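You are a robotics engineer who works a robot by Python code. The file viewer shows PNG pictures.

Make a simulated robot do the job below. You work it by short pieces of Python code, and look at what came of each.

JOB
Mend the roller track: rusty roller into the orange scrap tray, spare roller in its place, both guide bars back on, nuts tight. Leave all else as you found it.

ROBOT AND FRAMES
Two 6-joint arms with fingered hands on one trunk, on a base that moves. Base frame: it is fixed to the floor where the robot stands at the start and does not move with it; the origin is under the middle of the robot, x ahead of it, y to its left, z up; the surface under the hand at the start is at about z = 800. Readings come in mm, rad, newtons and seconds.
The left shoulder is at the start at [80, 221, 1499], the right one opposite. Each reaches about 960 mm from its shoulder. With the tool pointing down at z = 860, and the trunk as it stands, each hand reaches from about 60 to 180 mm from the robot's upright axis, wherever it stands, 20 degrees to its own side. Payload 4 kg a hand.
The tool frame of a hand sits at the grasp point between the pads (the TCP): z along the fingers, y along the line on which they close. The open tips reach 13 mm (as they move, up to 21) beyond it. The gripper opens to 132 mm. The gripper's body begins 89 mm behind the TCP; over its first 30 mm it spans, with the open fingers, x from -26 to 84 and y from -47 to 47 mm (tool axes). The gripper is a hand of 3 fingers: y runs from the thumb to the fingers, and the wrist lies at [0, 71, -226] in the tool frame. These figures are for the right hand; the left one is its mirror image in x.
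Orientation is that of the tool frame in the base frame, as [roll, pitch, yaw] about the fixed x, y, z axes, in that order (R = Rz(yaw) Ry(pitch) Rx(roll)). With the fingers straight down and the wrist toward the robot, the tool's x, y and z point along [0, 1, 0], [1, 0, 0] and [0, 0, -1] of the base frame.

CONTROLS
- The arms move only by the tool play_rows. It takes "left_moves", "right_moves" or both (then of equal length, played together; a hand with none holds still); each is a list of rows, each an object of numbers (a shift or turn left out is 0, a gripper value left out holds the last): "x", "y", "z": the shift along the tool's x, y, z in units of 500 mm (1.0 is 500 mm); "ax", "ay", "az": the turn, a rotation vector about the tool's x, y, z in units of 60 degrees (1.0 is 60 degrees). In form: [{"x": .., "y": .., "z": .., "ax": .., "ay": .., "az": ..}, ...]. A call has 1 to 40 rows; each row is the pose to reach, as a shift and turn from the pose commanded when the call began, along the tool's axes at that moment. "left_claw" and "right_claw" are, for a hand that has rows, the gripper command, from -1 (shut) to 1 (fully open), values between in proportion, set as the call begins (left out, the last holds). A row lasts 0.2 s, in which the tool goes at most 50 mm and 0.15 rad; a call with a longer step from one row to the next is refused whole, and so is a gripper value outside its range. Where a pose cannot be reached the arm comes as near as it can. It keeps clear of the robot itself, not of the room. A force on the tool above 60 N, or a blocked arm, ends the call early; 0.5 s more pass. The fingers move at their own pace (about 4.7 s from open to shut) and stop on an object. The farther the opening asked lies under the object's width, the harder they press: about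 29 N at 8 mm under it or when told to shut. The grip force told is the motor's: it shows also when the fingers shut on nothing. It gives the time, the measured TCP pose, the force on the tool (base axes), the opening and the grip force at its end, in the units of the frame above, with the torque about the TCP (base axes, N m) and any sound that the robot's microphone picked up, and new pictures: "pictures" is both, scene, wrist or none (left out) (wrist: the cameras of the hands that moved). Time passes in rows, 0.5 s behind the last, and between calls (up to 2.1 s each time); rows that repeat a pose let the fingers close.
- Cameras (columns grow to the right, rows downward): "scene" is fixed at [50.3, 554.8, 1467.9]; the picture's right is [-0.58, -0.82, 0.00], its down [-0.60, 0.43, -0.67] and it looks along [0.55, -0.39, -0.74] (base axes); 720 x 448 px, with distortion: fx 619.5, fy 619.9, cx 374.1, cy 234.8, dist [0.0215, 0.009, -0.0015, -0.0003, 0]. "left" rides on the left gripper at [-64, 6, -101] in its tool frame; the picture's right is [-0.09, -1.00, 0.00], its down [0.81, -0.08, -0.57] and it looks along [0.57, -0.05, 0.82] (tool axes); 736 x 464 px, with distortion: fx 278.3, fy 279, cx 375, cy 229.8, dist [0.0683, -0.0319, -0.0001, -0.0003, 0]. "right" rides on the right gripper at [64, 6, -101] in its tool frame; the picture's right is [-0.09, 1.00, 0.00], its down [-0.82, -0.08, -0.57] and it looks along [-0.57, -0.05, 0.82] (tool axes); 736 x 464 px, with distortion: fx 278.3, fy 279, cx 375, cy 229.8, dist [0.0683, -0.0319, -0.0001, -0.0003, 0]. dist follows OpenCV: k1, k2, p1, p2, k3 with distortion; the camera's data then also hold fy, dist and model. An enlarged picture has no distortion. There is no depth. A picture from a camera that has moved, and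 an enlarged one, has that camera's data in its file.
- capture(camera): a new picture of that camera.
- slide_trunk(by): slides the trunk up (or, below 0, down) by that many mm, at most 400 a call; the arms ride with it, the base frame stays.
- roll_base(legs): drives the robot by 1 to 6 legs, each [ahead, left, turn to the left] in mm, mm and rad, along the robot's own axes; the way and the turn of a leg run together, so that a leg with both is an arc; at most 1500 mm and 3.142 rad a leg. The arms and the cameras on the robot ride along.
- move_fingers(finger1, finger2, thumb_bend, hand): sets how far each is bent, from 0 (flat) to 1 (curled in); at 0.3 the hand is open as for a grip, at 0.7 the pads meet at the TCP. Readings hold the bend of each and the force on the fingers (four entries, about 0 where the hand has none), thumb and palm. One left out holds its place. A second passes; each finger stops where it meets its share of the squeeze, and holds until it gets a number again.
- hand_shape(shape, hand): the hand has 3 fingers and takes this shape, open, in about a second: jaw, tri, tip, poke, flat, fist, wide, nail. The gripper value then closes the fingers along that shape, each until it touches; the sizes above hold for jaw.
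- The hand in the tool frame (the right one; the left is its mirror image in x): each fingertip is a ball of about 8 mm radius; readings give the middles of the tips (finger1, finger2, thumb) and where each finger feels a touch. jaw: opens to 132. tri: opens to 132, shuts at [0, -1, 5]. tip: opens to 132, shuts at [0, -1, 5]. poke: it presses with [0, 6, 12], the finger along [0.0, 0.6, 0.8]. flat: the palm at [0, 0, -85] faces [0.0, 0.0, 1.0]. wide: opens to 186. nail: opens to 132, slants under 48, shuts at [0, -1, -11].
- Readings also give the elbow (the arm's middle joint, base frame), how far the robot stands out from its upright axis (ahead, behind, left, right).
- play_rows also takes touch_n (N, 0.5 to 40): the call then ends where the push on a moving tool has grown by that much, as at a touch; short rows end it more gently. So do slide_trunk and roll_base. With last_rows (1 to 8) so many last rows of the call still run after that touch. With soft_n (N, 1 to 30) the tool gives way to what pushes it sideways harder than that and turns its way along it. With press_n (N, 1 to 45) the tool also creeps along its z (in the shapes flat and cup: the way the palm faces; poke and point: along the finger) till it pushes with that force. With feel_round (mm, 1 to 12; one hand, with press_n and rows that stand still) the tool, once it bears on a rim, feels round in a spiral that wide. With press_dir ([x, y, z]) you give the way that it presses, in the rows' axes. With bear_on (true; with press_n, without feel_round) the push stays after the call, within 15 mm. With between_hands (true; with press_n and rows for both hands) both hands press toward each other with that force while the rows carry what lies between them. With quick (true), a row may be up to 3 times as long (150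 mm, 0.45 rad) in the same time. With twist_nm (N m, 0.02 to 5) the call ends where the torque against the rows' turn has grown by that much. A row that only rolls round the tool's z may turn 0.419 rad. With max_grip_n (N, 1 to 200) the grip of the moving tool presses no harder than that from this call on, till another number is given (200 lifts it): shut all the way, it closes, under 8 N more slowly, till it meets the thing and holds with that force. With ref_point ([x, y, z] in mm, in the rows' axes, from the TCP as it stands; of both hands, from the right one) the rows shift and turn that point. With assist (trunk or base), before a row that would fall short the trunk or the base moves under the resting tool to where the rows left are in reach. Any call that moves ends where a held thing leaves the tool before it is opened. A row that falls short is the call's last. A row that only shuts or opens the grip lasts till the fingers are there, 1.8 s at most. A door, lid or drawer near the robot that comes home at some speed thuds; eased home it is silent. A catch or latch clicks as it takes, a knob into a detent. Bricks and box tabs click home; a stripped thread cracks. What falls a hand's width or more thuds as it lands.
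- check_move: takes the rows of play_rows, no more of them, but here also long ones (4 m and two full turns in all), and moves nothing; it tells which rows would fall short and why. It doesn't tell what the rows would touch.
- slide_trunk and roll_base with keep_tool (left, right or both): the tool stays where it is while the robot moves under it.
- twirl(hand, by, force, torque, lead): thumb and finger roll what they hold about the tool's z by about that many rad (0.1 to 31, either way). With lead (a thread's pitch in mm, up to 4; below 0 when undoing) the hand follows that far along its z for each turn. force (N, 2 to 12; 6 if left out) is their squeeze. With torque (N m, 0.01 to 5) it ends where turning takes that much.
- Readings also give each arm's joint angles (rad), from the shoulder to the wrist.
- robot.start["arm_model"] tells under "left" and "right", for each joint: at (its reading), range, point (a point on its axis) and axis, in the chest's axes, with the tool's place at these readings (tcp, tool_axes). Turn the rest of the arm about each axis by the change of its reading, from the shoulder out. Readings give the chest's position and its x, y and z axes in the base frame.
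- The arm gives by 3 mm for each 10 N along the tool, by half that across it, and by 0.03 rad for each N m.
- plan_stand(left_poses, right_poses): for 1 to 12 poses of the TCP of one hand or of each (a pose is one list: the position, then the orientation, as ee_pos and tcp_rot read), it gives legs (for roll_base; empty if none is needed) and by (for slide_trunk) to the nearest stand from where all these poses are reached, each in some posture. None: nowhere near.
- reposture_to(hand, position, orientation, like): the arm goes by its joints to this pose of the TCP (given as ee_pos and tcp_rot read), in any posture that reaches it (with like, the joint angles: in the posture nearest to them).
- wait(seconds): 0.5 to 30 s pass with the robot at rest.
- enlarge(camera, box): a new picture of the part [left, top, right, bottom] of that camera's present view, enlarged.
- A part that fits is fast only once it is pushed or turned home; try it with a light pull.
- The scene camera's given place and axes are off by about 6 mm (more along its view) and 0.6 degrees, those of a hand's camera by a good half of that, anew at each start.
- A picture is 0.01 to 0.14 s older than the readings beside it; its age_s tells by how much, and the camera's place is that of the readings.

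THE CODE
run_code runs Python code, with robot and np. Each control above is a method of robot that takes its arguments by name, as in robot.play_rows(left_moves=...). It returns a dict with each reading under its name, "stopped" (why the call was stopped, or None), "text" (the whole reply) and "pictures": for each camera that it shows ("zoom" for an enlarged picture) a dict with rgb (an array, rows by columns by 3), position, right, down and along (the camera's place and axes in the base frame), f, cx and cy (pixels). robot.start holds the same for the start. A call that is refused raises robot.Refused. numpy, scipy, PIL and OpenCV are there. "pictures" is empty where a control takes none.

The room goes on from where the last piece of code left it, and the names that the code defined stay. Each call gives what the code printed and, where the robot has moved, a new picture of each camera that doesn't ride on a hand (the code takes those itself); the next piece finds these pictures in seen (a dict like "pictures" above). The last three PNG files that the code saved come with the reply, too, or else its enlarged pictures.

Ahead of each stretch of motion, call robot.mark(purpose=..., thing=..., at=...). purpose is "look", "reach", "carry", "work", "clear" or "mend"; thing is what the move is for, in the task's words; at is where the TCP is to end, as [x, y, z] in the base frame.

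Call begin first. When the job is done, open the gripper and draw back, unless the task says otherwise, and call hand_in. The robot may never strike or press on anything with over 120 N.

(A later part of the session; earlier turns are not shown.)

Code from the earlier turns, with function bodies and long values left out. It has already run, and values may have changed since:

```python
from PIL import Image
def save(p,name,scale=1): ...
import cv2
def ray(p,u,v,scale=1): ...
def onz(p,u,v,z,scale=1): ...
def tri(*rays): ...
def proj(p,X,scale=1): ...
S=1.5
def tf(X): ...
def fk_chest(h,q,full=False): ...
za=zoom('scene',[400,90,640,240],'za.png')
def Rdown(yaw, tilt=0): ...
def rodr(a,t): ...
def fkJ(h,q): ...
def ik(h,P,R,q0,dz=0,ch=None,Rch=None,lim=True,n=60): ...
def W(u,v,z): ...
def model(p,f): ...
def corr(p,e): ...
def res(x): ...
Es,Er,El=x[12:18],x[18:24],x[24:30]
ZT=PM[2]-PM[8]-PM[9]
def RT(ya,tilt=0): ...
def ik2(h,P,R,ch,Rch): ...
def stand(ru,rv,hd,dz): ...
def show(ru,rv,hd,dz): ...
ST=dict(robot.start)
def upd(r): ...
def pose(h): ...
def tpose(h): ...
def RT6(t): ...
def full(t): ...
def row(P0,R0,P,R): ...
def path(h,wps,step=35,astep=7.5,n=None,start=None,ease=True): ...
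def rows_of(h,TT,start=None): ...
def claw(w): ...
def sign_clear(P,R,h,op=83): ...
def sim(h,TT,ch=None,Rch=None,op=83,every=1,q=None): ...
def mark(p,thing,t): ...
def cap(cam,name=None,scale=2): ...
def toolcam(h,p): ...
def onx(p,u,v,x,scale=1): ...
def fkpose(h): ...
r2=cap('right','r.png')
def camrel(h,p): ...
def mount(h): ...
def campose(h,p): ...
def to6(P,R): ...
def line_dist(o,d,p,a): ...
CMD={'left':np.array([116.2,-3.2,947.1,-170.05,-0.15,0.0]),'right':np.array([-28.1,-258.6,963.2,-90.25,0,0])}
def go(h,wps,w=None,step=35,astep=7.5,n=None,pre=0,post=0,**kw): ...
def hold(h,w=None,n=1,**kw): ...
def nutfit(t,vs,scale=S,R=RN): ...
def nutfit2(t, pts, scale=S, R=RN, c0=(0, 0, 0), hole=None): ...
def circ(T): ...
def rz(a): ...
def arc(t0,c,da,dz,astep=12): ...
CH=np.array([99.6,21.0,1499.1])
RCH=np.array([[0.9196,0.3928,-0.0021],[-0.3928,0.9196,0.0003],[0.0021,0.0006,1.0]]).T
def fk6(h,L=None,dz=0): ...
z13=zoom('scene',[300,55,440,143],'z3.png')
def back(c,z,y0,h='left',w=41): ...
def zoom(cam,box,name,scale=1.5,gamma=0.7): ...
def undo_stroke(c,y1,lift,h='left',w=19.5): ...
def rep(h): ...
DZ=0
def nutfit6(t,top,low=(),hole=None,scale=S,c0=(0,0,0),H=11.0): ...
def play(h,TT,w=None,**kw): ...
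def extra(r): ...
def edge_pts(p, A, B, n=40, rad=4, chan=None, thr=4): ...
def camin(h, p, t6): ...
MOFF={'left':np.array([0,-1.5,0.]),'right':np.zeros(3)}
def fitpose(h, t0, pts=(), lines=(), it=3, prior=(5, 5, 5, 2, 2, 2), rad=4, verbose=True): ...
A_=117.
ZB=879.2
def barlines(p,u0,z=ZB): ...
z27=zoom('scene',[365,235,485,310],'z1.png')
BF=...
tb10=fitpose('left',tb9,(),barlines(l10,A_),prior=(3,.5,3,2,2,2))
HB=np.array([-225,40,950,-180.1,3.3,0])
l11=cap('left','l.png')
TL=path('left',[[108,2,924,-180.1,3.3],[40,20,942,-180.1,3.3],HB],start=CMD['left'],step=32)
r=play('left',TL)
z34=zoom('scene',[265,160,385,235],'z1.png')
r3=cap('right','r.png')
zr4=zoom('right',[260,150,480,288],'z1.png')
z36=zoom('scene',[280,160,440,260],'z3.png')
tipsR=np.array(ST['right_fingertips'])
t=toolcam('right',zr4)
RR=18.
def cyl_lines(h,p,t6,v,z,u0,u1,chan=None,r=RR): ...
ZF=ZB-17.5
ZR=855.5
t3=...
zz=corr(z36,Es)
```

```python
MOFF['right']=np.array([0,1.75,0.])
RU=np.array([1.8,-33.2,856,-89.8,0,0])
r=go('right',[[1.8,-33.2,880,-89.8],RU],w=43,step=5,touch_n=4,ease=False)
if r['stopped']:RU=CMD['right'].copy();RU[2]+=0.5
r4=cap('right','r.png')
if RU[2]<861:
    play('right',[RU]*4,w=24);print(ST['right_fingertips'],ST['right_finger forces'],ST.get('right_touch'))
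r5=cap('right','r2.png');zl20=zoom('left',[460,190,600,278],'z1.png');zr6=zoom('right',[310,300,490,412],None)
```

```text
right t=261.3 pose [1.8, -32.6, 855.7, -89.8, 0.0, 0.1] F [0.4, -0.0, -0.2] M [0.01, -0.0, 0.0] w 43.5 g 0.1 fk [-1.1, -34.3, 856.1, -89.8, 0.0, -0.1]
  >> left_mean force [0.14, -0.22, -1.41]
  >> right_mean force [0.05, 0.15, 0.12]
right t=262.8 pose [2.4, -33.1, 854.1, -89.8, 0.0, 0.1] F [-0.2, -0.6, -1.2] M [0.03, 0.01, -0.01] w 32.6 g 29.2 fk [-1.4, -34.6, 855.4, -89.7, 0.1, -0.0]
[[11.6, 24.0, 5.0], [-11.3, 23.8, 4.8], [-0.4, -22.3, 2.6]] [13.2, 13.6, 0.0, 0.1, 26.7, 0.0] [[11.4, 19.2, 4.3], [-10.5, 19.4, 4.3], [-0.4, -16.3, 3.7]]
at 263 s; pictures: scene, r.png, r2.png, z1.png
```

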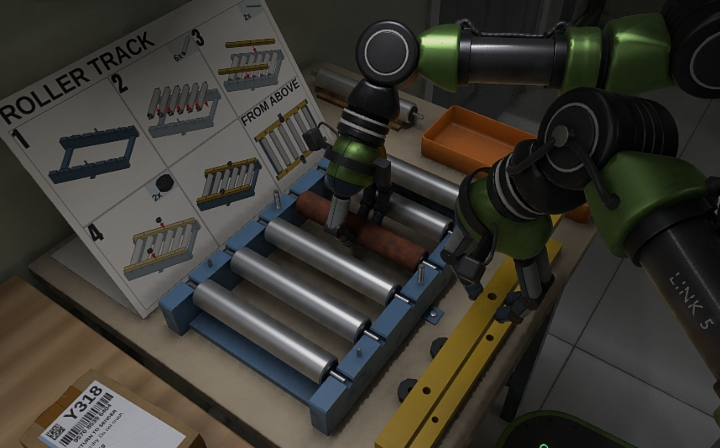

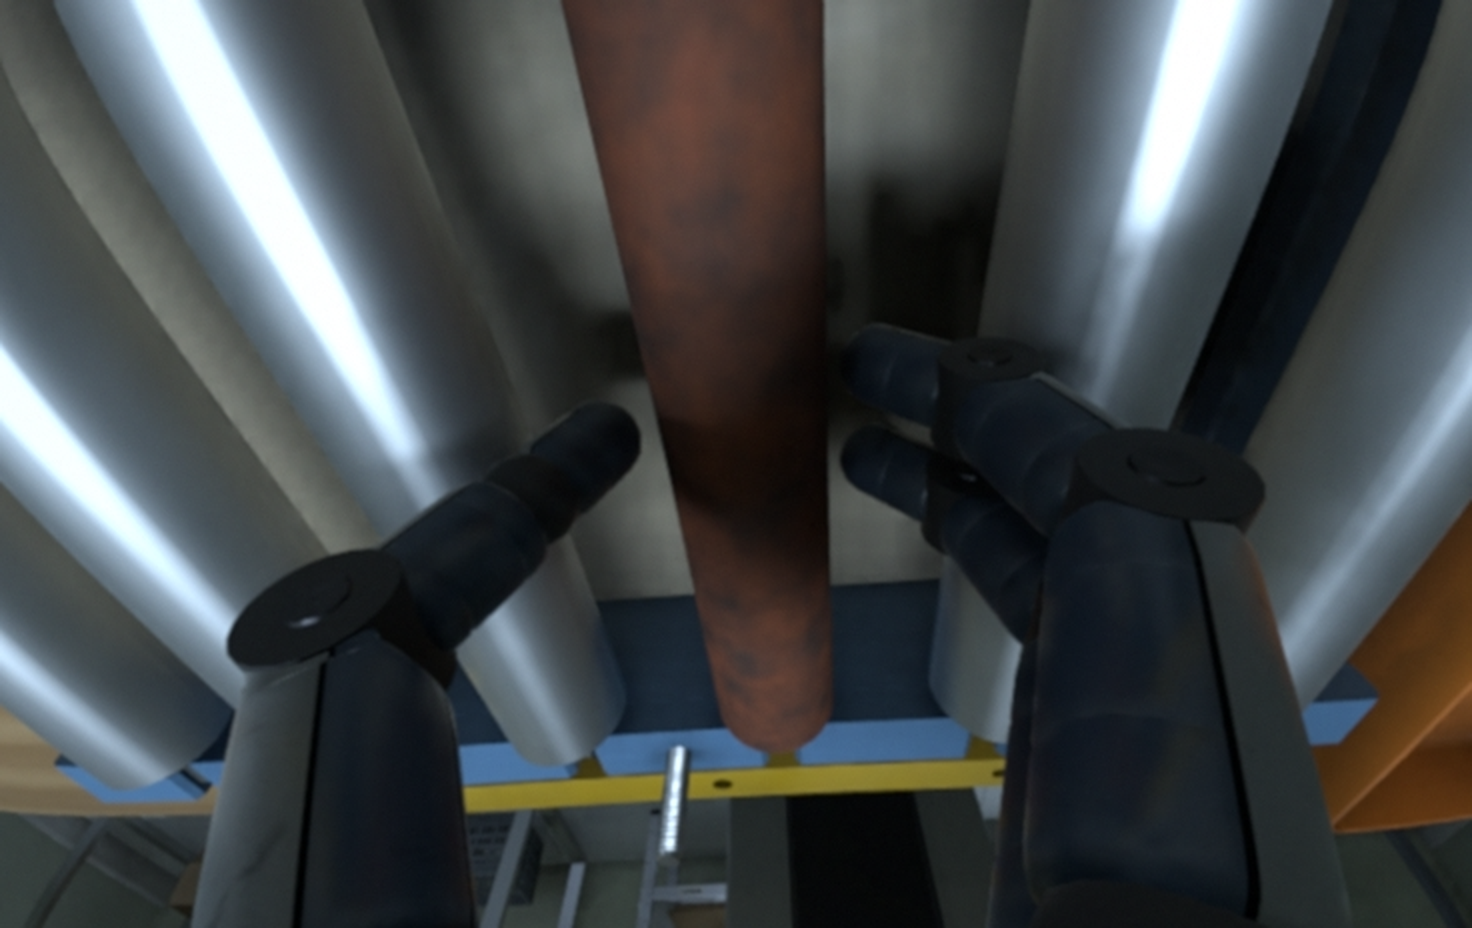

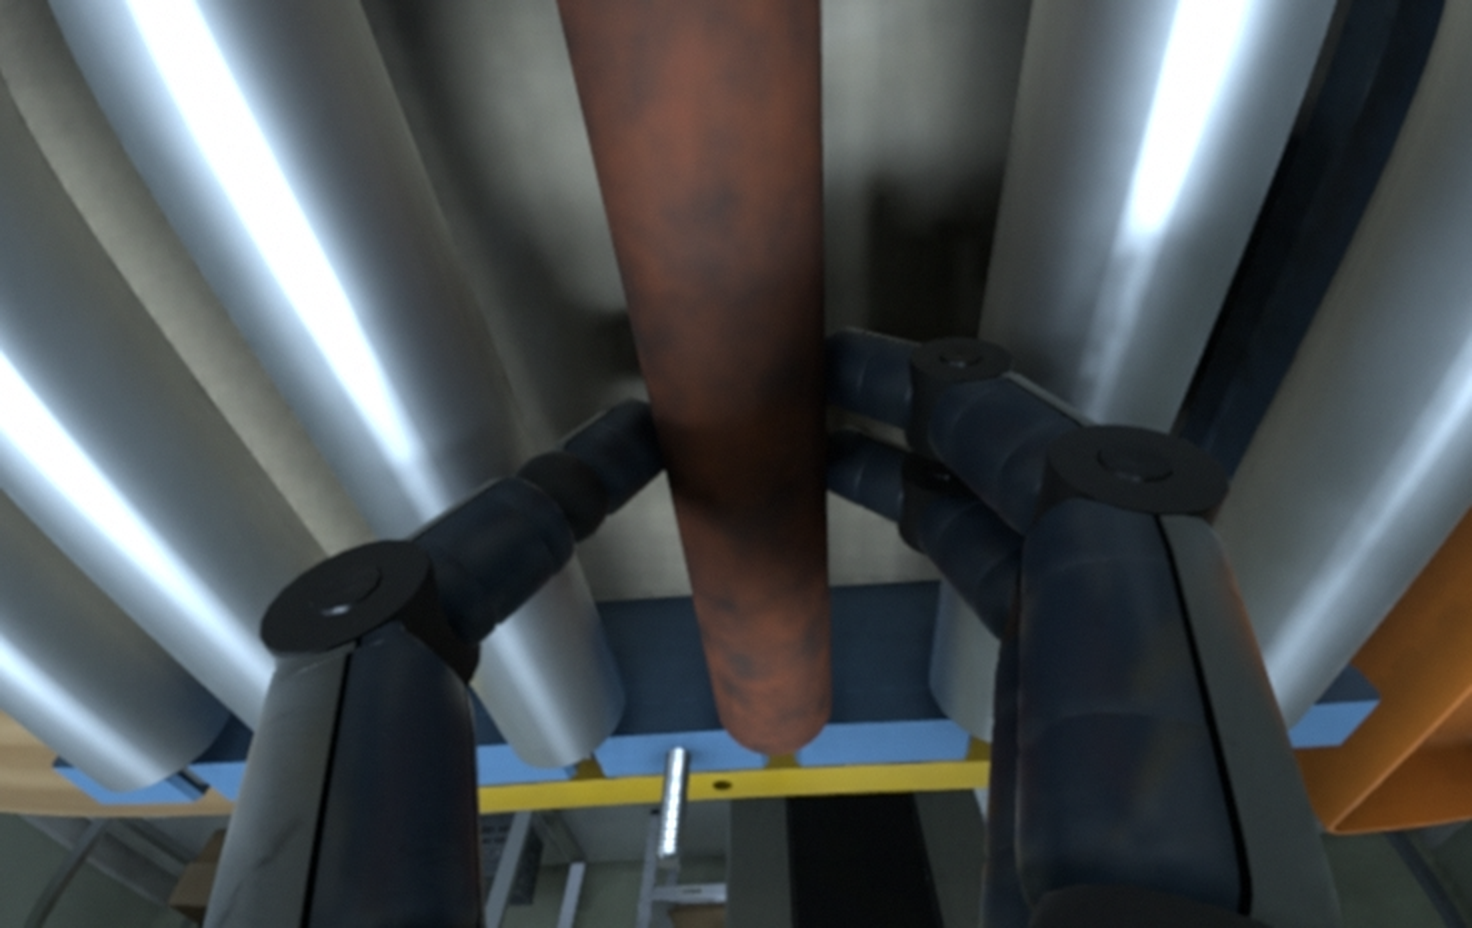

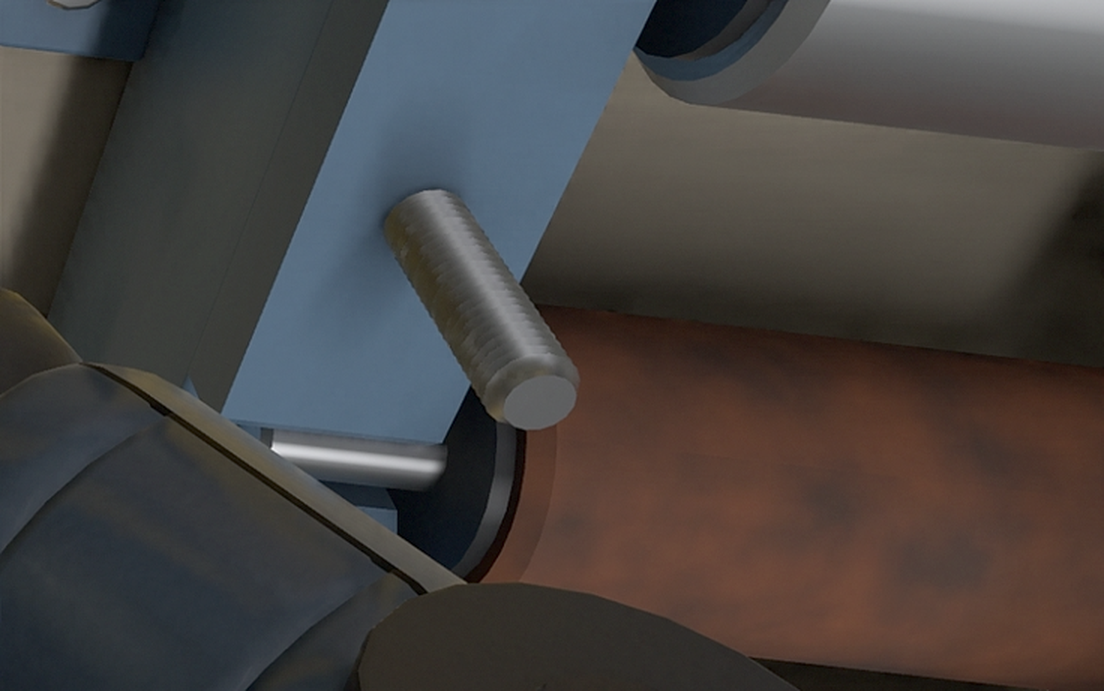

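```python
mark('carry','rusty roller',[-98,-327,828])
t=RU.copy();t[2]+=25
r=go('right',[t],step=5,touch_n=14,ease=False);print(ST['right_fingertips'])
RUH=CMD['right'].copy();fkRU=fk6('right')
r6=cap('right','r.png');zl21=zoom('left',[460,190,600,278],None);zr7=zoom('right',[310,300,490,412],None)
z37=zoom('scene',[265,160,385,235],'z1.png');z38=zoom('scene',[365,215,485,290],'z2.png')
zc_=corr(za,Es)
for z in (838,841):
    print(z,[tf(onz(zc_,u,v,z,S)) for u,v in ((200,257),(780,503),(900,465),(950,385),(900,316),(500,165),(150,155))])
    print([tf(onz(r2,u,v,z,2)) for u,v in ((750,80),(790,570),(880,615),(1090,120),(1050,310),(790,0))])
print('foot',tf(onz(zc_,200,336,ZT,S)),tf(onz(zc_,750,575,ZT,S)))
zs=corr(z13,Es)
for z in (830,833,836):print('spare',z,tf(onz(zs,947,481,z,S)),tf(onz(zs,91,139,z,S)))
print('rusty tips',tf(onz(corr(z27,Es),644,298,ZR,S)),tf(onz(corr(z34,Es),233,313,ZR,S)))
```

```text
right t=265.0 pose [1.2, -34.3, 880.3, -89.8, 0.0, 0.1] F [0.4, -0.4, -2.3] M [0.02, 0.03, -0.03] w 32.2 g 28.8 fk [-0.5, -35.0, 882.3, -89.7, -0.1, -0.2]
[[11.6, 24.0, 5.0], [-11.3, 23.8, 4.8], [-0.4, -22.3, 2.6]]
838 [array([   5.3, -273.5,  838. ]), array([-214.1, -271.9,  838. ]), array([-239.7, -311.8,  838. ]), array([-239.2, -360. ,  838. ]), array([-212. , -385.2,  838. ]), array([ -58.8, -383.7,  838. ]), array([  50.8, -314.7,  838. ])]
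[array([  30.4, -264.8,  838. ]), array([-201.2, -264.8,  838. ]), array([-245. , -317.2,  838. ]), array([   6.9, -379. ,  838. ]), array([ -59.5, -380. ,  838. ]), array([  49. , -279.1,  838. ])]
841 [array([   3.7, -270.1,  841. ]), array([-214.7, -268.5,  841. ]), array([-240.2, -308.2,  841. ]), array([-239.7, -356.2,  841. ]), array([-212.7, -381.3,  841. ]), array([ -60.1, -379.8,  841. ]), array([  48.9, -311.2,  841. ])]
[array([  30.5, -264.8,  841. ]), array([-198. , -264.8,  841. ]), array([-241.2, -316.5,  841. ]), array([   7.3, -377.5,  841. ]), array([ -58.2, -378.4,  841. ]), array([  48.8, -278.9,  841. ])]
foot [   0.3 -270.4  805.8] [-212.6 -269.4  805.8]
spare 830 [  80.  -330.7  830. ] [ 322.4 -329.7  830. ]
spare 833 [  78.  -327.1  833. ] [ 319.2 -326.1  833. ]
spare 836 [  76.  -323.5  836. ] [ 316.1 -322.5  836. ]
rusty tips [-120.7  -34.7  855.5] [122.6 -33.7 855.5]
at 265 s; pictures: scene, r.png, z1.png, z2.png
```

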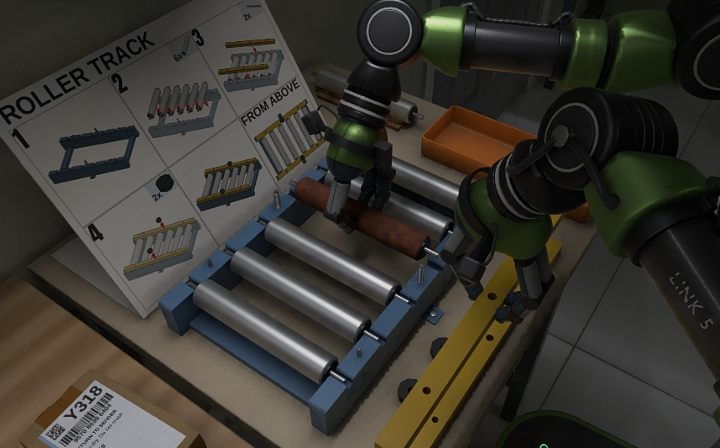

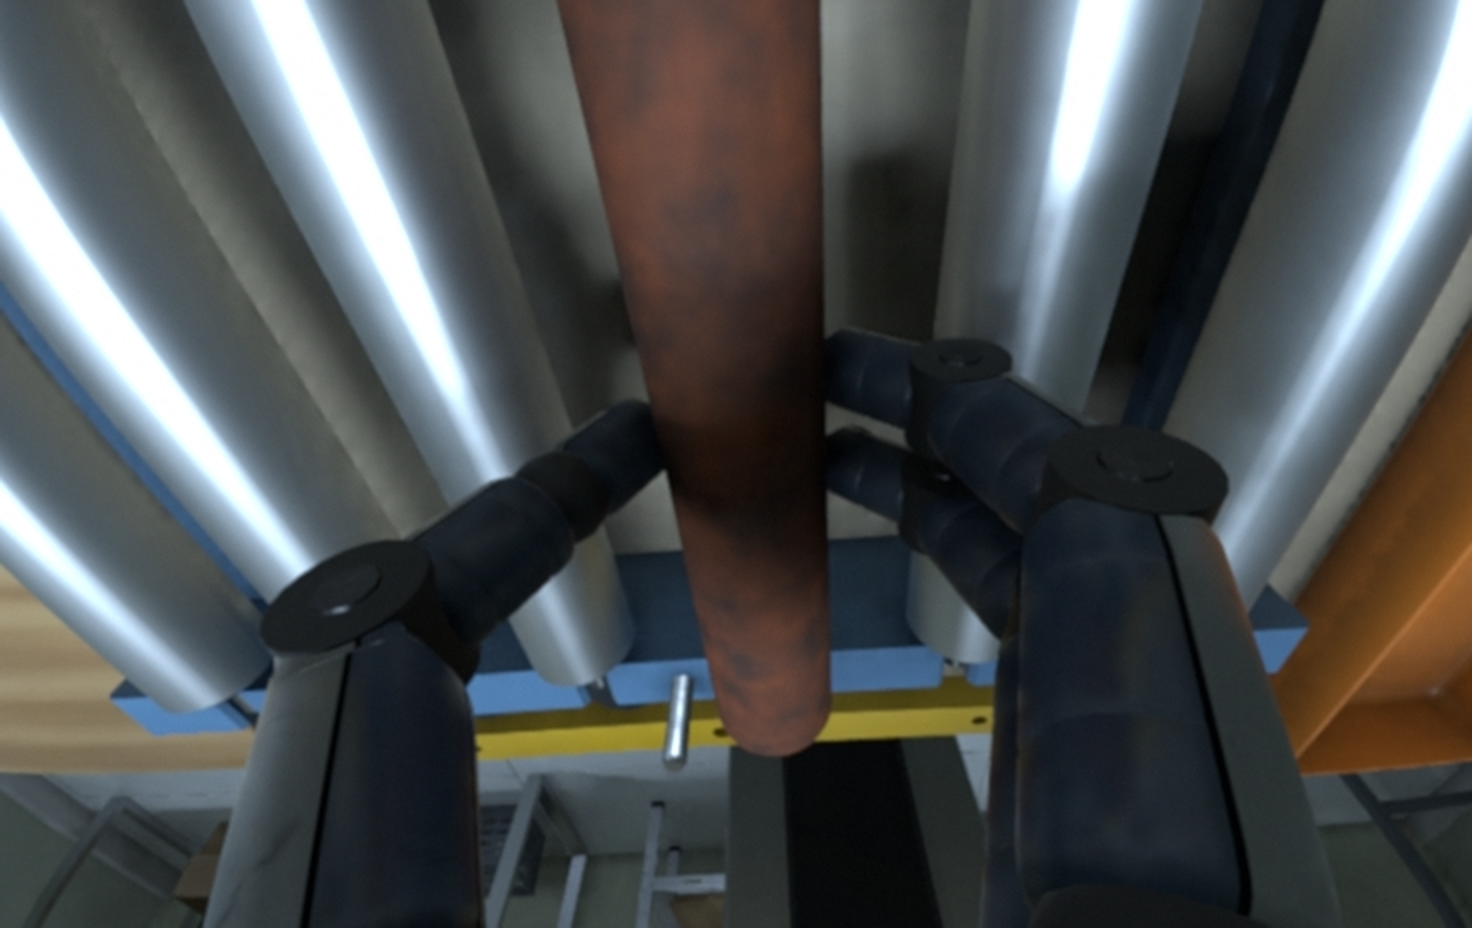

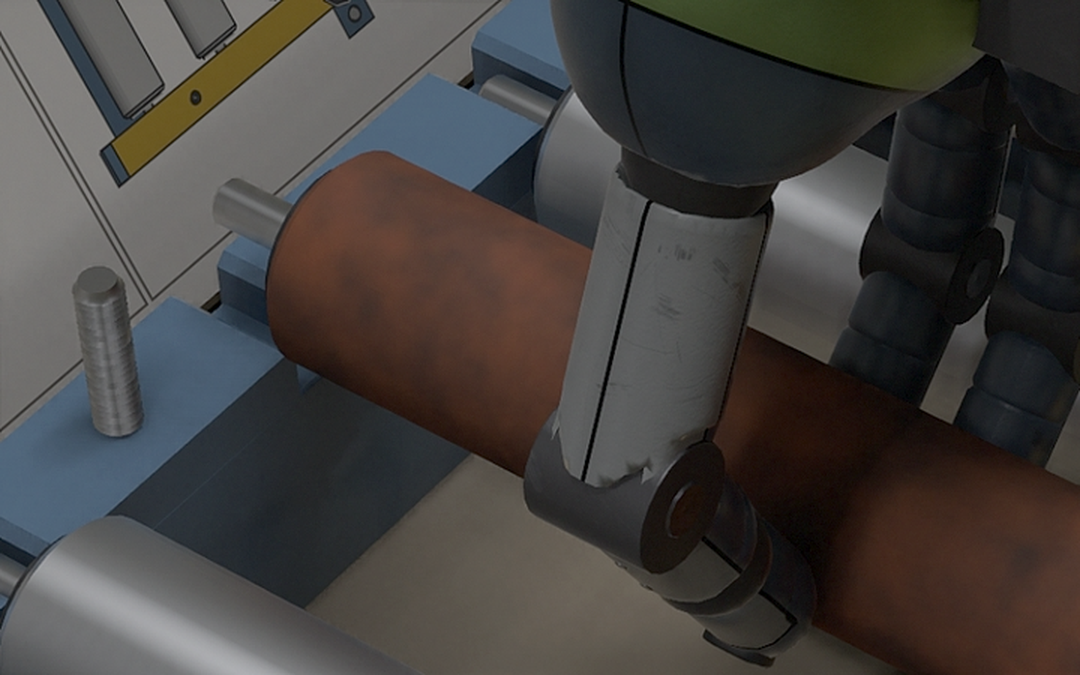

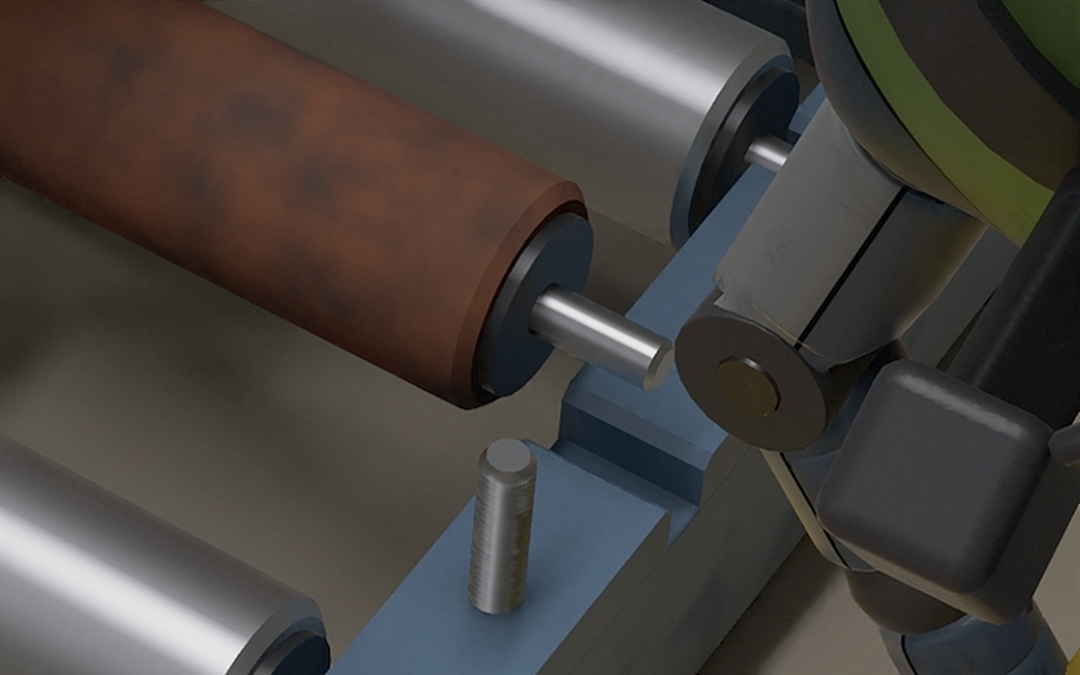

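```python
TT=path('right',[[1,-42,905,-89.8],[-20,-130,915,-89.8],[-80,-290,905,-90],[-94,-323,868,-90.2]],start=CMD['right'],step=30)
q=sim('right',TT,every=3)
r=play('right',TT)
r7=cap('right','r.png')
```

```text
0 [  1.6 -36.5 895.  -89.8   0.    0. ] e=0 [-0.39, 0.15, 1.49, 0.64, -1.35, 1.96] sign 145
3 [ -15.4 -113.6  914.7  -89.8    0.     0. ] e=0 [-0.23, 0.03, 1.69, 0.67, -1.51, 1.89] sign 169
6 [ -42.1 -195.4  913.7  -89.8    0.     0. ] e=0 [-0.03, -0.08, 1.8, 0.7, -1.64, 1.73] sign 192
9 [ -73.9 -275.1  907.3  -90.     0.     0. ] e=0 [0.21, -0.16, 1.86, 0.71, -1.78, 1.54] sign 223
12 [ -94.  -323.   868.   -90.2    0.     0. ] e=0 [0.37, -0.18, 1.77, 0.68, -1.79, 1.34] sign 237
right t=268.6 pose [-93.5, -322.8, 866.0, -90.2, -0.3, 0.1] F [-0.4, -0.1, -2.6] M [0.01, 0.01, 0.01] w 32.2 g 28.8 fk [-94.8, -325.0, 867.2, -90.2, -0.3, -0.2]
at 269 s; pictures: scene, r.png
```

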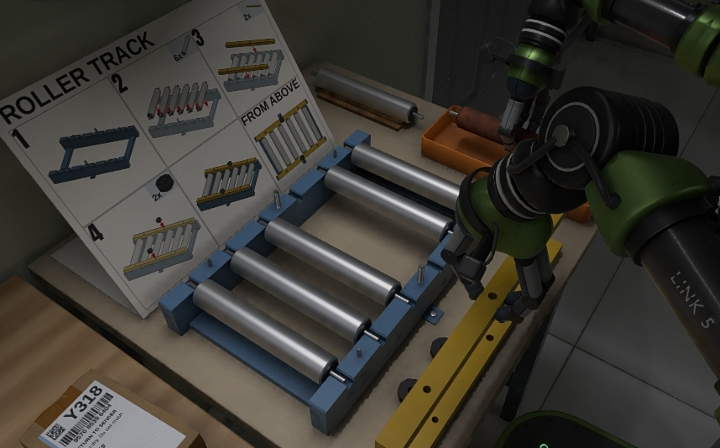

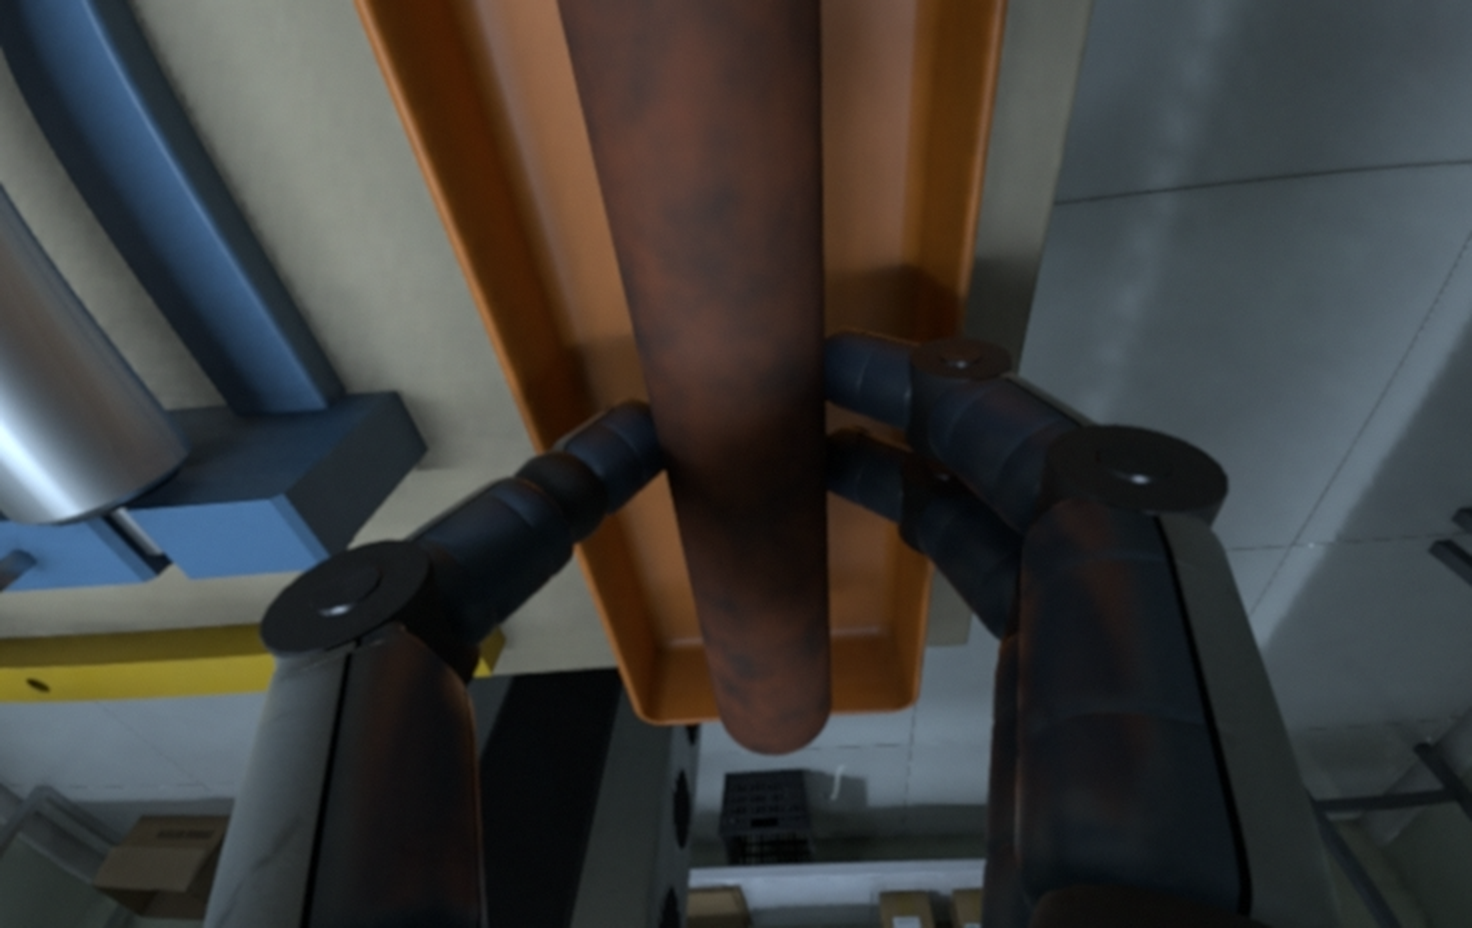

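```python
c=camin('right',r7,CMD['right']+[-2.2,0,1,-.5,0,-.7])
rim=np.array([onz(c,u,v,841,2) for u,v in ((362,5),(535,440),(620,660),(1002,5),(965,300),(920,660),(860,712))]);print(rim)
vm=(rim[1,1]+rim[4,1])/2;print(vm)
if abs(vm+323)<6:
    r=go('right',[[-94,vm+0.5,838,-90.2]],step=14)
    r=go('right',[[-94,vm+0.5,822,-90.2]],step=3,ease=False,touch_n=3.5)
    print(ST['right_finger forces'],ST.get('right_touch'))
r8=cap('right','r.png');z39=zoom('scene',[410,85,570,185],'z1.png')
```

```text
[[ -17.6 -263.8  841. ]
 [-108.9 -264.2  841. ]
 [-205.1 -264.9  841. ]
 [ -29.4 -376.7  841. ]
 [ -82.  -376.6  841. ]
 [-216.3 -374.7  841. ]
 [-247.2 -352.9  841. ]]
-320.4053927356306
right t=269.8 pose [-93.9, -319.4, 836.6, -90.2, -0.2, -0.1] F [0.0, 0.4, -2.8] M [0.01, 0.03, -0.02] w 32.2 g 28.9 fk [-96.1, -320.5, 838.4, -90.3, -0.3, -0.2]
STOPPED stopped in row 7 (right hand): the force on the tool changed by as much as was asked; the commanded pose now lies on the row's line, as far along as the tool got
CMD [ -94.  -319.9  826.7  -90.2    0.     0. ]
right t=271.7 pose [-92.8, -319.5, 825.5, -90.2, -0.3, 0.1] F [0.1, 0.2, -1.2] M [0.01, 0.02, 0.02] w 32.2 g 28.9 fk [-94.7, -321.0, 827.1, -90.2, -0.4, -0.3]
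[13.3, 13.9, 0.0, 0.0, 27.6, 0.0] [[11.9, 18.6, 3.7], [-11.1, 19.3, 3.9], [-0.3, -17.6, 4.4]]
at 272 s; pictures: scene, r.png, z1.png
```

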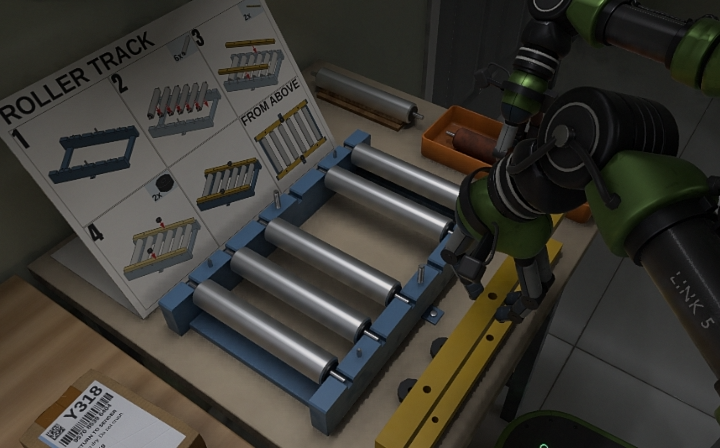

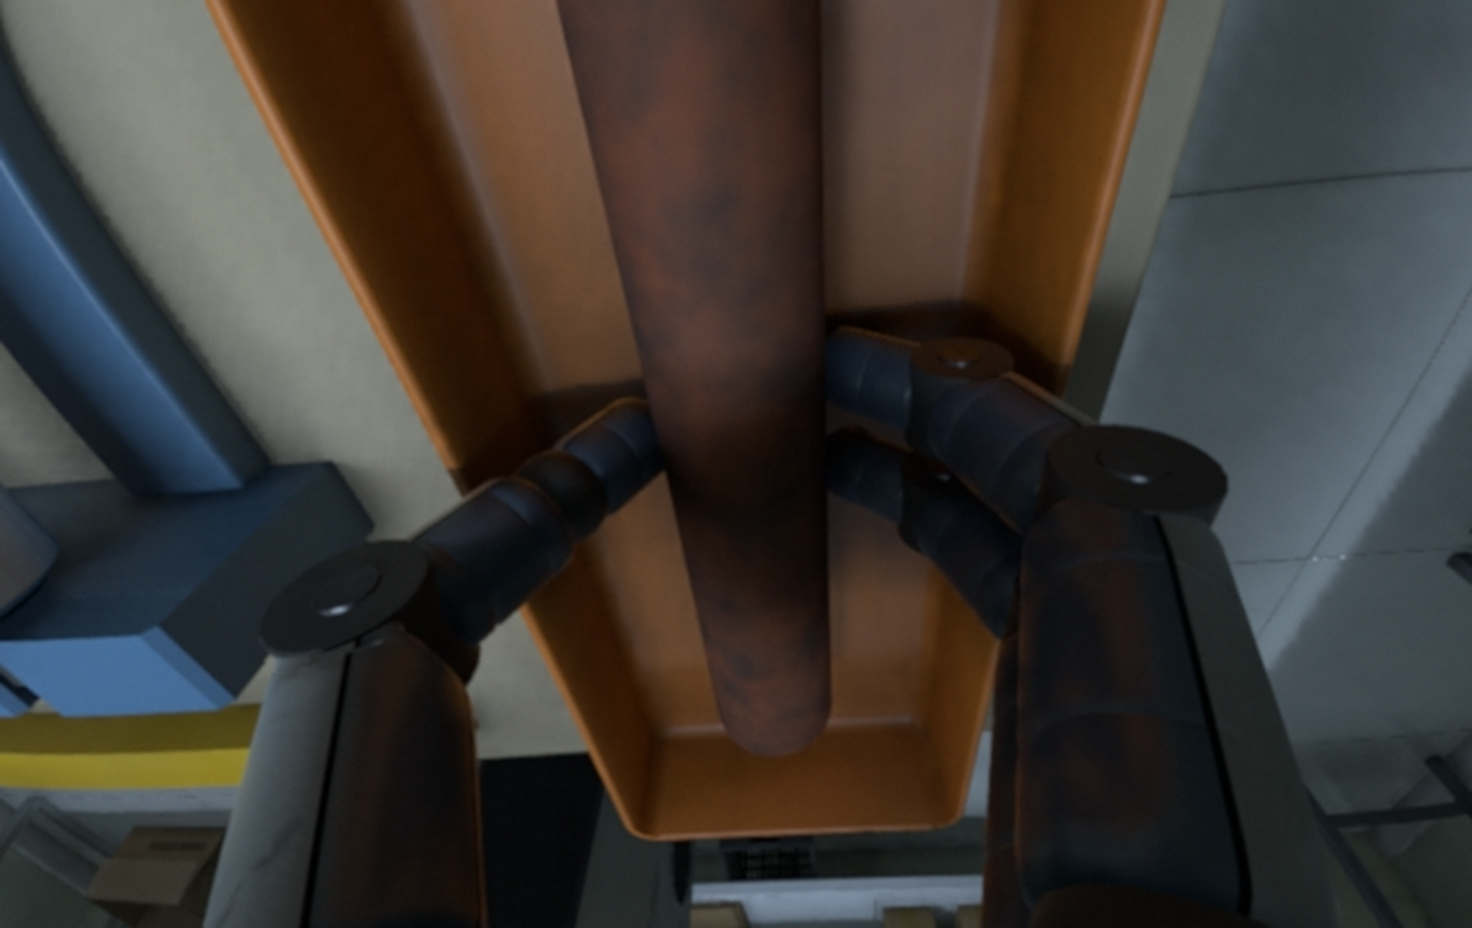

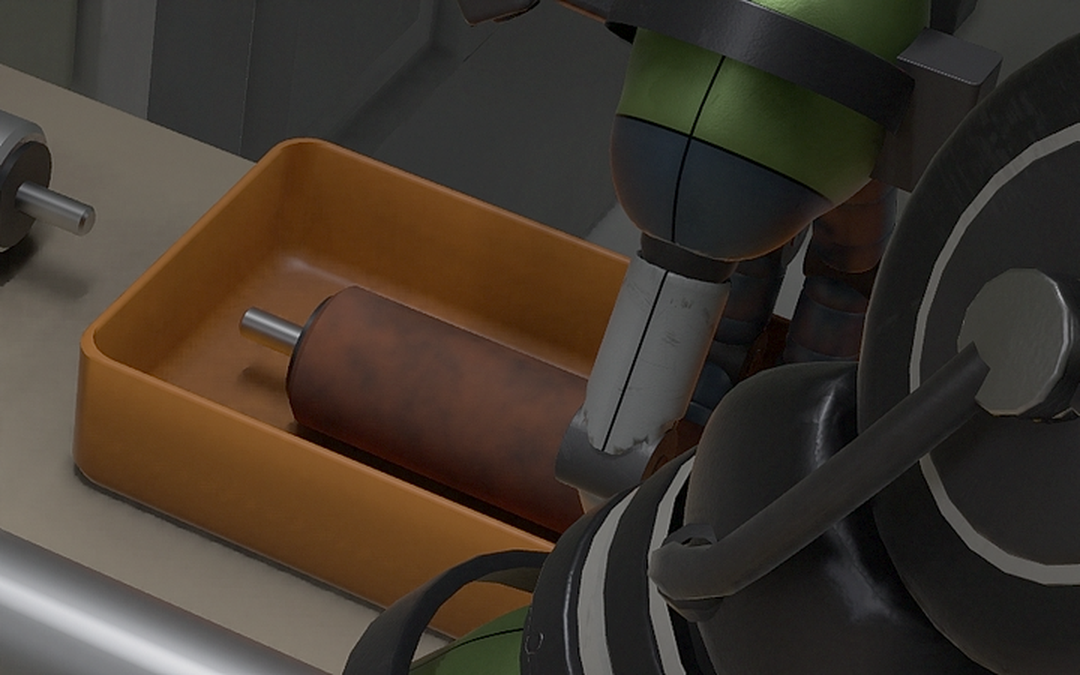

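```python
c=CMD['right'].copy()
TT=path('right',[[-94,c[1],862,-90.2],[-60,-321,900,-90.1],[60,-323,928,-90],[200,-324.5,938,-89.6]],start=c,step=32)
q=sim('right',TT,every=3,op=40);sim('right',[[200,-324.5,833,-89.6]],CH+[0,0,-70],RCH,q=q,op=40)
cm=robot.check_move(right_moves=rows_of('right',TT,c));print(cm['text'])
if 'every row is in reach' in cm['text']:
    mark('reach','spare roller',[200,-324.5,834])
    r=play('right',[c]*4+list(TT),w=43)
    def trunk(by,**kw):
        global DZ
        z0=ST['trunk travel left (down, up)'][1]
        r=upd(robot.slide_trunk(by=by,**kw));d=z0-ST['trunk travel left (down, up)'][1]
        DZ+=d
        for h in CMD:CMD[h][2]+=d
        print('trunk',d,r['stopped'],ST['chest position']);extra(r);rep('left');rep('right');return r
    if not r['stopped']:trunk(-70)
r9=cap('right','r.png');z40=zoom('scene',[300,55,440,143],'z1.png')
```

```text
0 [ -94.  -319.9  841.6  -90.2    0.     0. ] e=0 [0.36, -0.17, 1.68, 0.67, -1.72, 1.3] sign 224
3 [ -45.8 -321.3  906.1  -90.1    0.     0. ] e=0 [0.32, -0.06, 1.76, 0.7, -1.85, 1.45] sign 214
6 [  40.6 -322.7  925.6  -90.     0.     0. ] e=0 [0.27, 0.17, 1.55, 0.7, -1.83, 1.5] sign 157
9 [ 129.  -323.8  934.9  -89.8    0.     0. ] e=0 [0.24, 0.42, 1.22, 0.7, -1.75, 1.47] sign 102
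12 [ 200.  -324.5  938.   -89.6    0.     0. ] e=0 [0.22, 0.68, 0.8, 0.69, -1.61, 1.38] sign 64
0 [ 200.  -324.5  833.   -89.6    0.     0. ] e=0 [0.22, 0.72, 0.62, 0.69, -1.5, 1.29] sign 52
every row is in reach
right fingertips at the last pose, as now bent (base frame): [[841.0, 6.0, 933.0], [818.0, -2.0, 933.0], [813.0, 46.0, 935.0]]
right t=276.3 pose [200.6, -322.6, 939.5, -89.6, 0.1, 0.0] F [0.7, 0.2, 0.3] M [0.01, 0.02, -0.03] w 43.7 g 0.1 fk [197.5, -323.1, 940.0, -89.7, 0.0, -0.2]
trunk -70.0 None [99.2, 21.6, 1429.9]
left t=277.8 pose [-223.0, 42.2, 879.7, -180.2, 3.4, 0.0] F [0.1, -0.1, -1.7] M [-0.01, -0.03, 0.0] w 20.9 g 28.4 fk [-226.8, 40.6, 879.5, -180.2, 3.0, -0.0]
right t=277.8 pose [201.0, -322.8, 867.3, -89.6, 0.1, 0.0] F [-0.8, 0.2, -0.6] M [-0.05, 0.02, 0.0] w 43.7 g 0.1 fk [197.5, -323.1, 870.1, -89.7, 0.1, -0.2]
at 278 s; pictures: scene, r.png, z1.png
```

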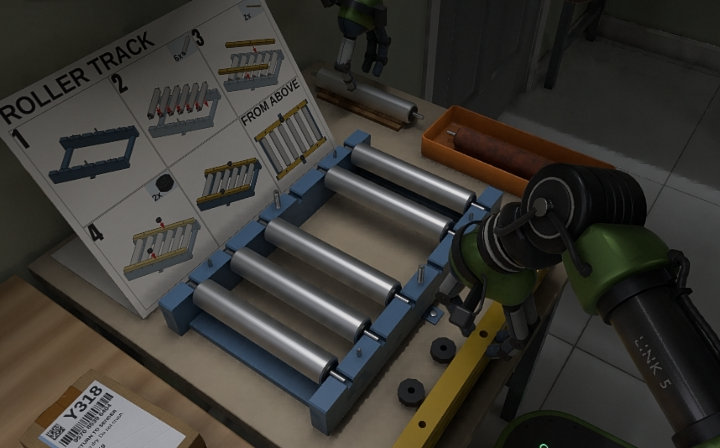

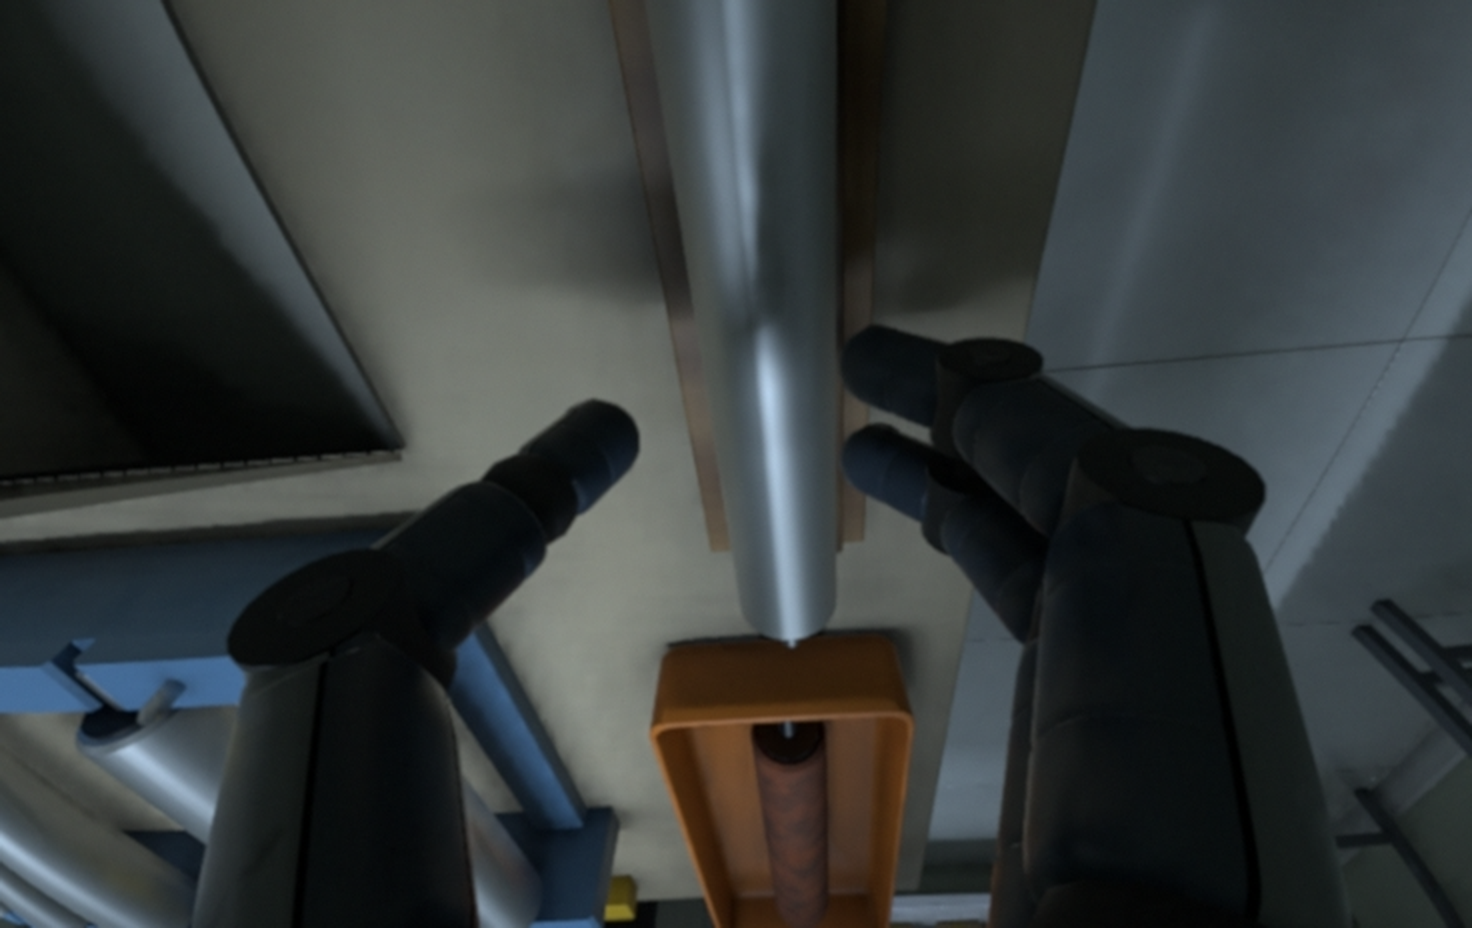

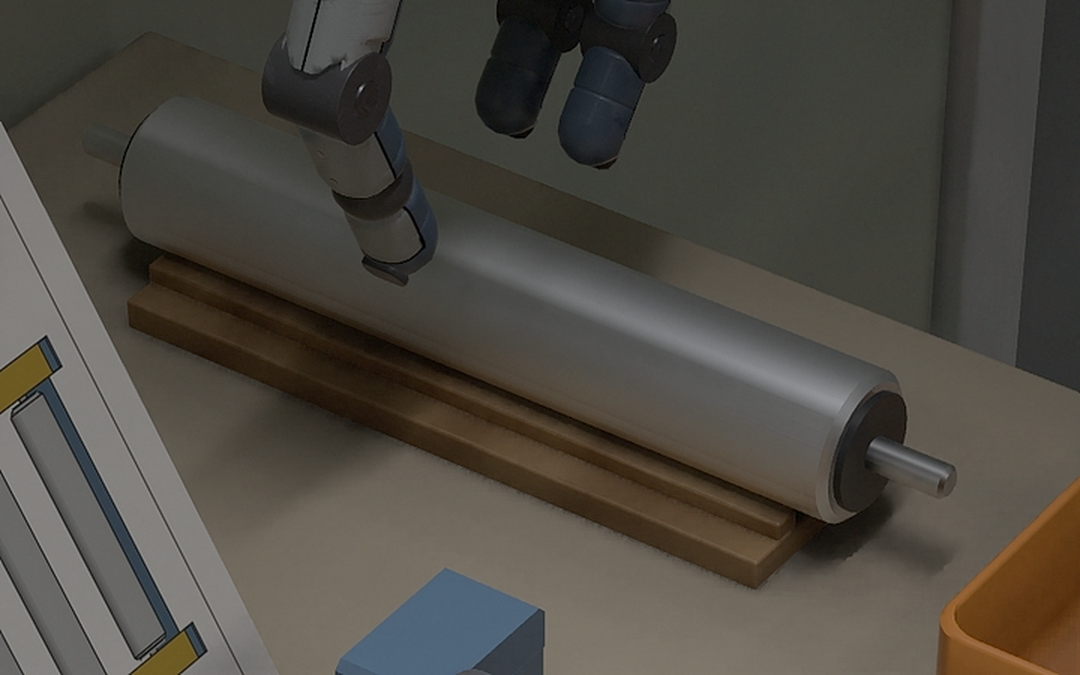

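```python
def rollerfit(p,t0,zp=None,chan=None,gap=False,rad=4):
    t=full(t0)
    for k in range(3):
        L=[]
        for a,b in ([(60,25),(-25,-92)] if gap else [(65,-10),(-10,-92)]):L+=cyl_lines('right',p,t,0,0,a,b,chan)
        an=np.radians(np.linspace(40,140,11));P=np.c_[np.full(11,-97.5),RR*np.cos(an),RR*np.sin(an)]
        L+=[(p if zp is None or k==0 else zp,P[i],P[i+1]) for i in (1,3,4,5,6,8)]
        t=fitpose('right',t,(),L,prior=(5,5,5,2,.01,1),it=2,verbose=k==2,rad=rad)
    return t
print('rusty hover');a3=rollerfit(r3,[-4,0,41,-90.5,0,-.7],chan=[1,-.5,-.5])
print('rusty gripped');a5=rollerfit(r5,[-2,0,1,-90.3,0,-.7],chan=[1,-.5,-.5],gap=True);a6=rollerfit(r6,[-2,0,1,-90.3,0,-.7],chan=[1,-.5,-.5],gap=True)
print('spare');a9=rollerfit(r9,[-2,6,38,-90,0,-.7],chan=[1,0,-1])
im=np.array(Image.open('r.png'));c=camin('right',r9,a9)
for L in cyl_lines('right',r9,a9,0,0,65,-97.5):
    for uv in proj(c,np.linspace(L[1],L[2],30),2):cv2.circle(im,tuple(int(round(x)) for x in uv),1,(255,255,0),-1)
an=np.radians(np.linspace(0,180,19))
for uv in proj(c,np.c_[np.full(19,-97.5),RR*np.cos(an),RR*np.sin(an)],2):cv2.circle(im,tuple(int(round(x)) for x in uv),1,(255,255,0),-1)
Image.fromarray(im[:720,450:1050]).save('o.png')
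zs=corr(z40,Es);tp=CMD['right']+[1,1.5,0,0,0,0];print(proj(zs,[W(*tp[:3])+RT6(tp)@x for x in np.array(ST['right_fingertips'])],S))
```

```text
rusty hover
fit [-0.62, 0.14, 41.36, -90.51, 0.0, 0.18] rms 1.89 sd [0.86, 0.05, 0.3, 0.04, 0.01, 0.29] [13, 24, 17, 39, 40, 40, 27, 3, 40, 40] pt res []
rusty gripped
fit [1.2, -0.12, 1.88, -90.03, -0.0, -0.13] rms 0.47 sd [0.56, 0.03, 0.15, 0.03, 0.01, 0.14] [17, 26, 29, 40, 40, 40, 40, 40, 40, 40] pt res []
fit [1.28, -0.16, 1.9, -90.05, -0.0, -0.35] rms 0.6 sd [0.55, 0.03, 0.14, 0.03, 0.01, 0.14] [19, 25, 36, 39, 40, 40, 40, 40, 40, 40] pt res []
spare
fit [-4.6, 6.71, 40.99, -89.7, 0.0, -2.68] rms 0.57 sd [1.18, 0.19, 0.94, 0.17, 0.01, 0.8] [15, 13, 40, 40, 40, 40, 40, 40] pt res []
[[509.2 118.1]
 [595.3 152.8]
 [401.9 255.4]]
at 278 s; pictures: o.png
```

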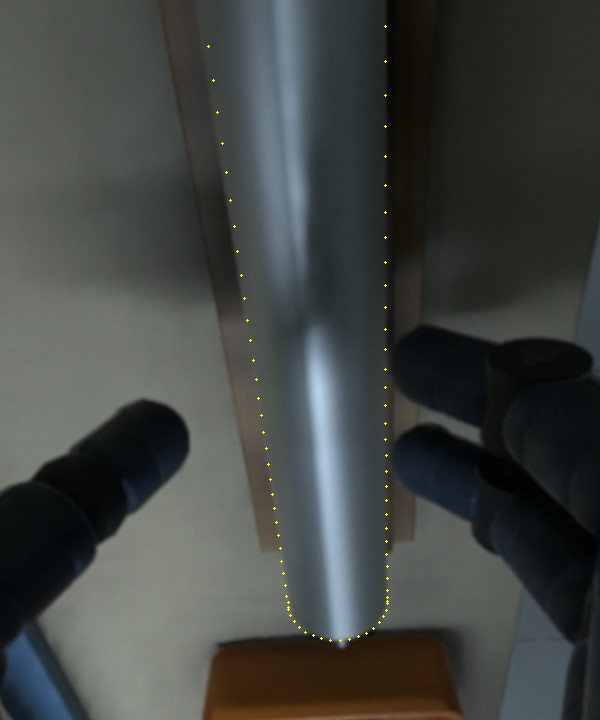

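```python
zr9=zoom('right',[300,230,480,342],'z1.png')
def rollerfit2(p,zp,t0,ua=-60,pp=.02):
    t=full(t0)
    for k in range(3):
        L=cyl_lines('right',p,t,0,0,60,25)+cyl_lines('right',p,t,0,0,-25,-70)+cyl_lines('right',zp,t,0,0,ua,-95)
        an=np.radians(np.linspace(20,160,15));P=np.c_[np.full(15,-97.5),RR*np.cos(an),RR*np.sin(an)]
        L+=[(zp,P[i],P[i+1]) for i in (1,3,4,9,10,12)]
        t=fitpose('right',t,(),L,prior=(5,5,5,2,.01,pp),it=2,verbose=k==2,rad=3)
    return t
a9=rollerfit2(r9,zr9,[1,6.2,39,-90,0,-.15],pp=.002)
im=np.array(Image.open('z1.png'));c=camin('right',zr9,a9)
for L in cyl_lines('right',zr9,a9,0,0,-20,-97.5):
    for uv in proj(c,np.linspace(L[1],L[2],20),S):cv2.circle(im,tuple(int(round(x)) for x in uv),1,(255,255,0),-1)
an=np.radians(np.linspace(0,180,19))
for uv in proj(c,np.c_[np.full(19,-97.5),RR*np.cos(an),RR*np.sin(an)],S):cv2.circle(im,tuple(int(round(x)) for x in uv),1,(255,255,0),-1)
Image.fromarray(im).save('z1.png')
```

```text
fit [-1.53, 6.58, 38.41, -89.99, -0.0, -0.15] rms 0.37 sd [0.24, 0.02, 0.17, 0.02, 0.01, 0.0] [40, 40, 33, 37, 40, 11, 40, 31, 40, 40, 30, 40] pt res []
at 278 s; pictures: z1.png
```

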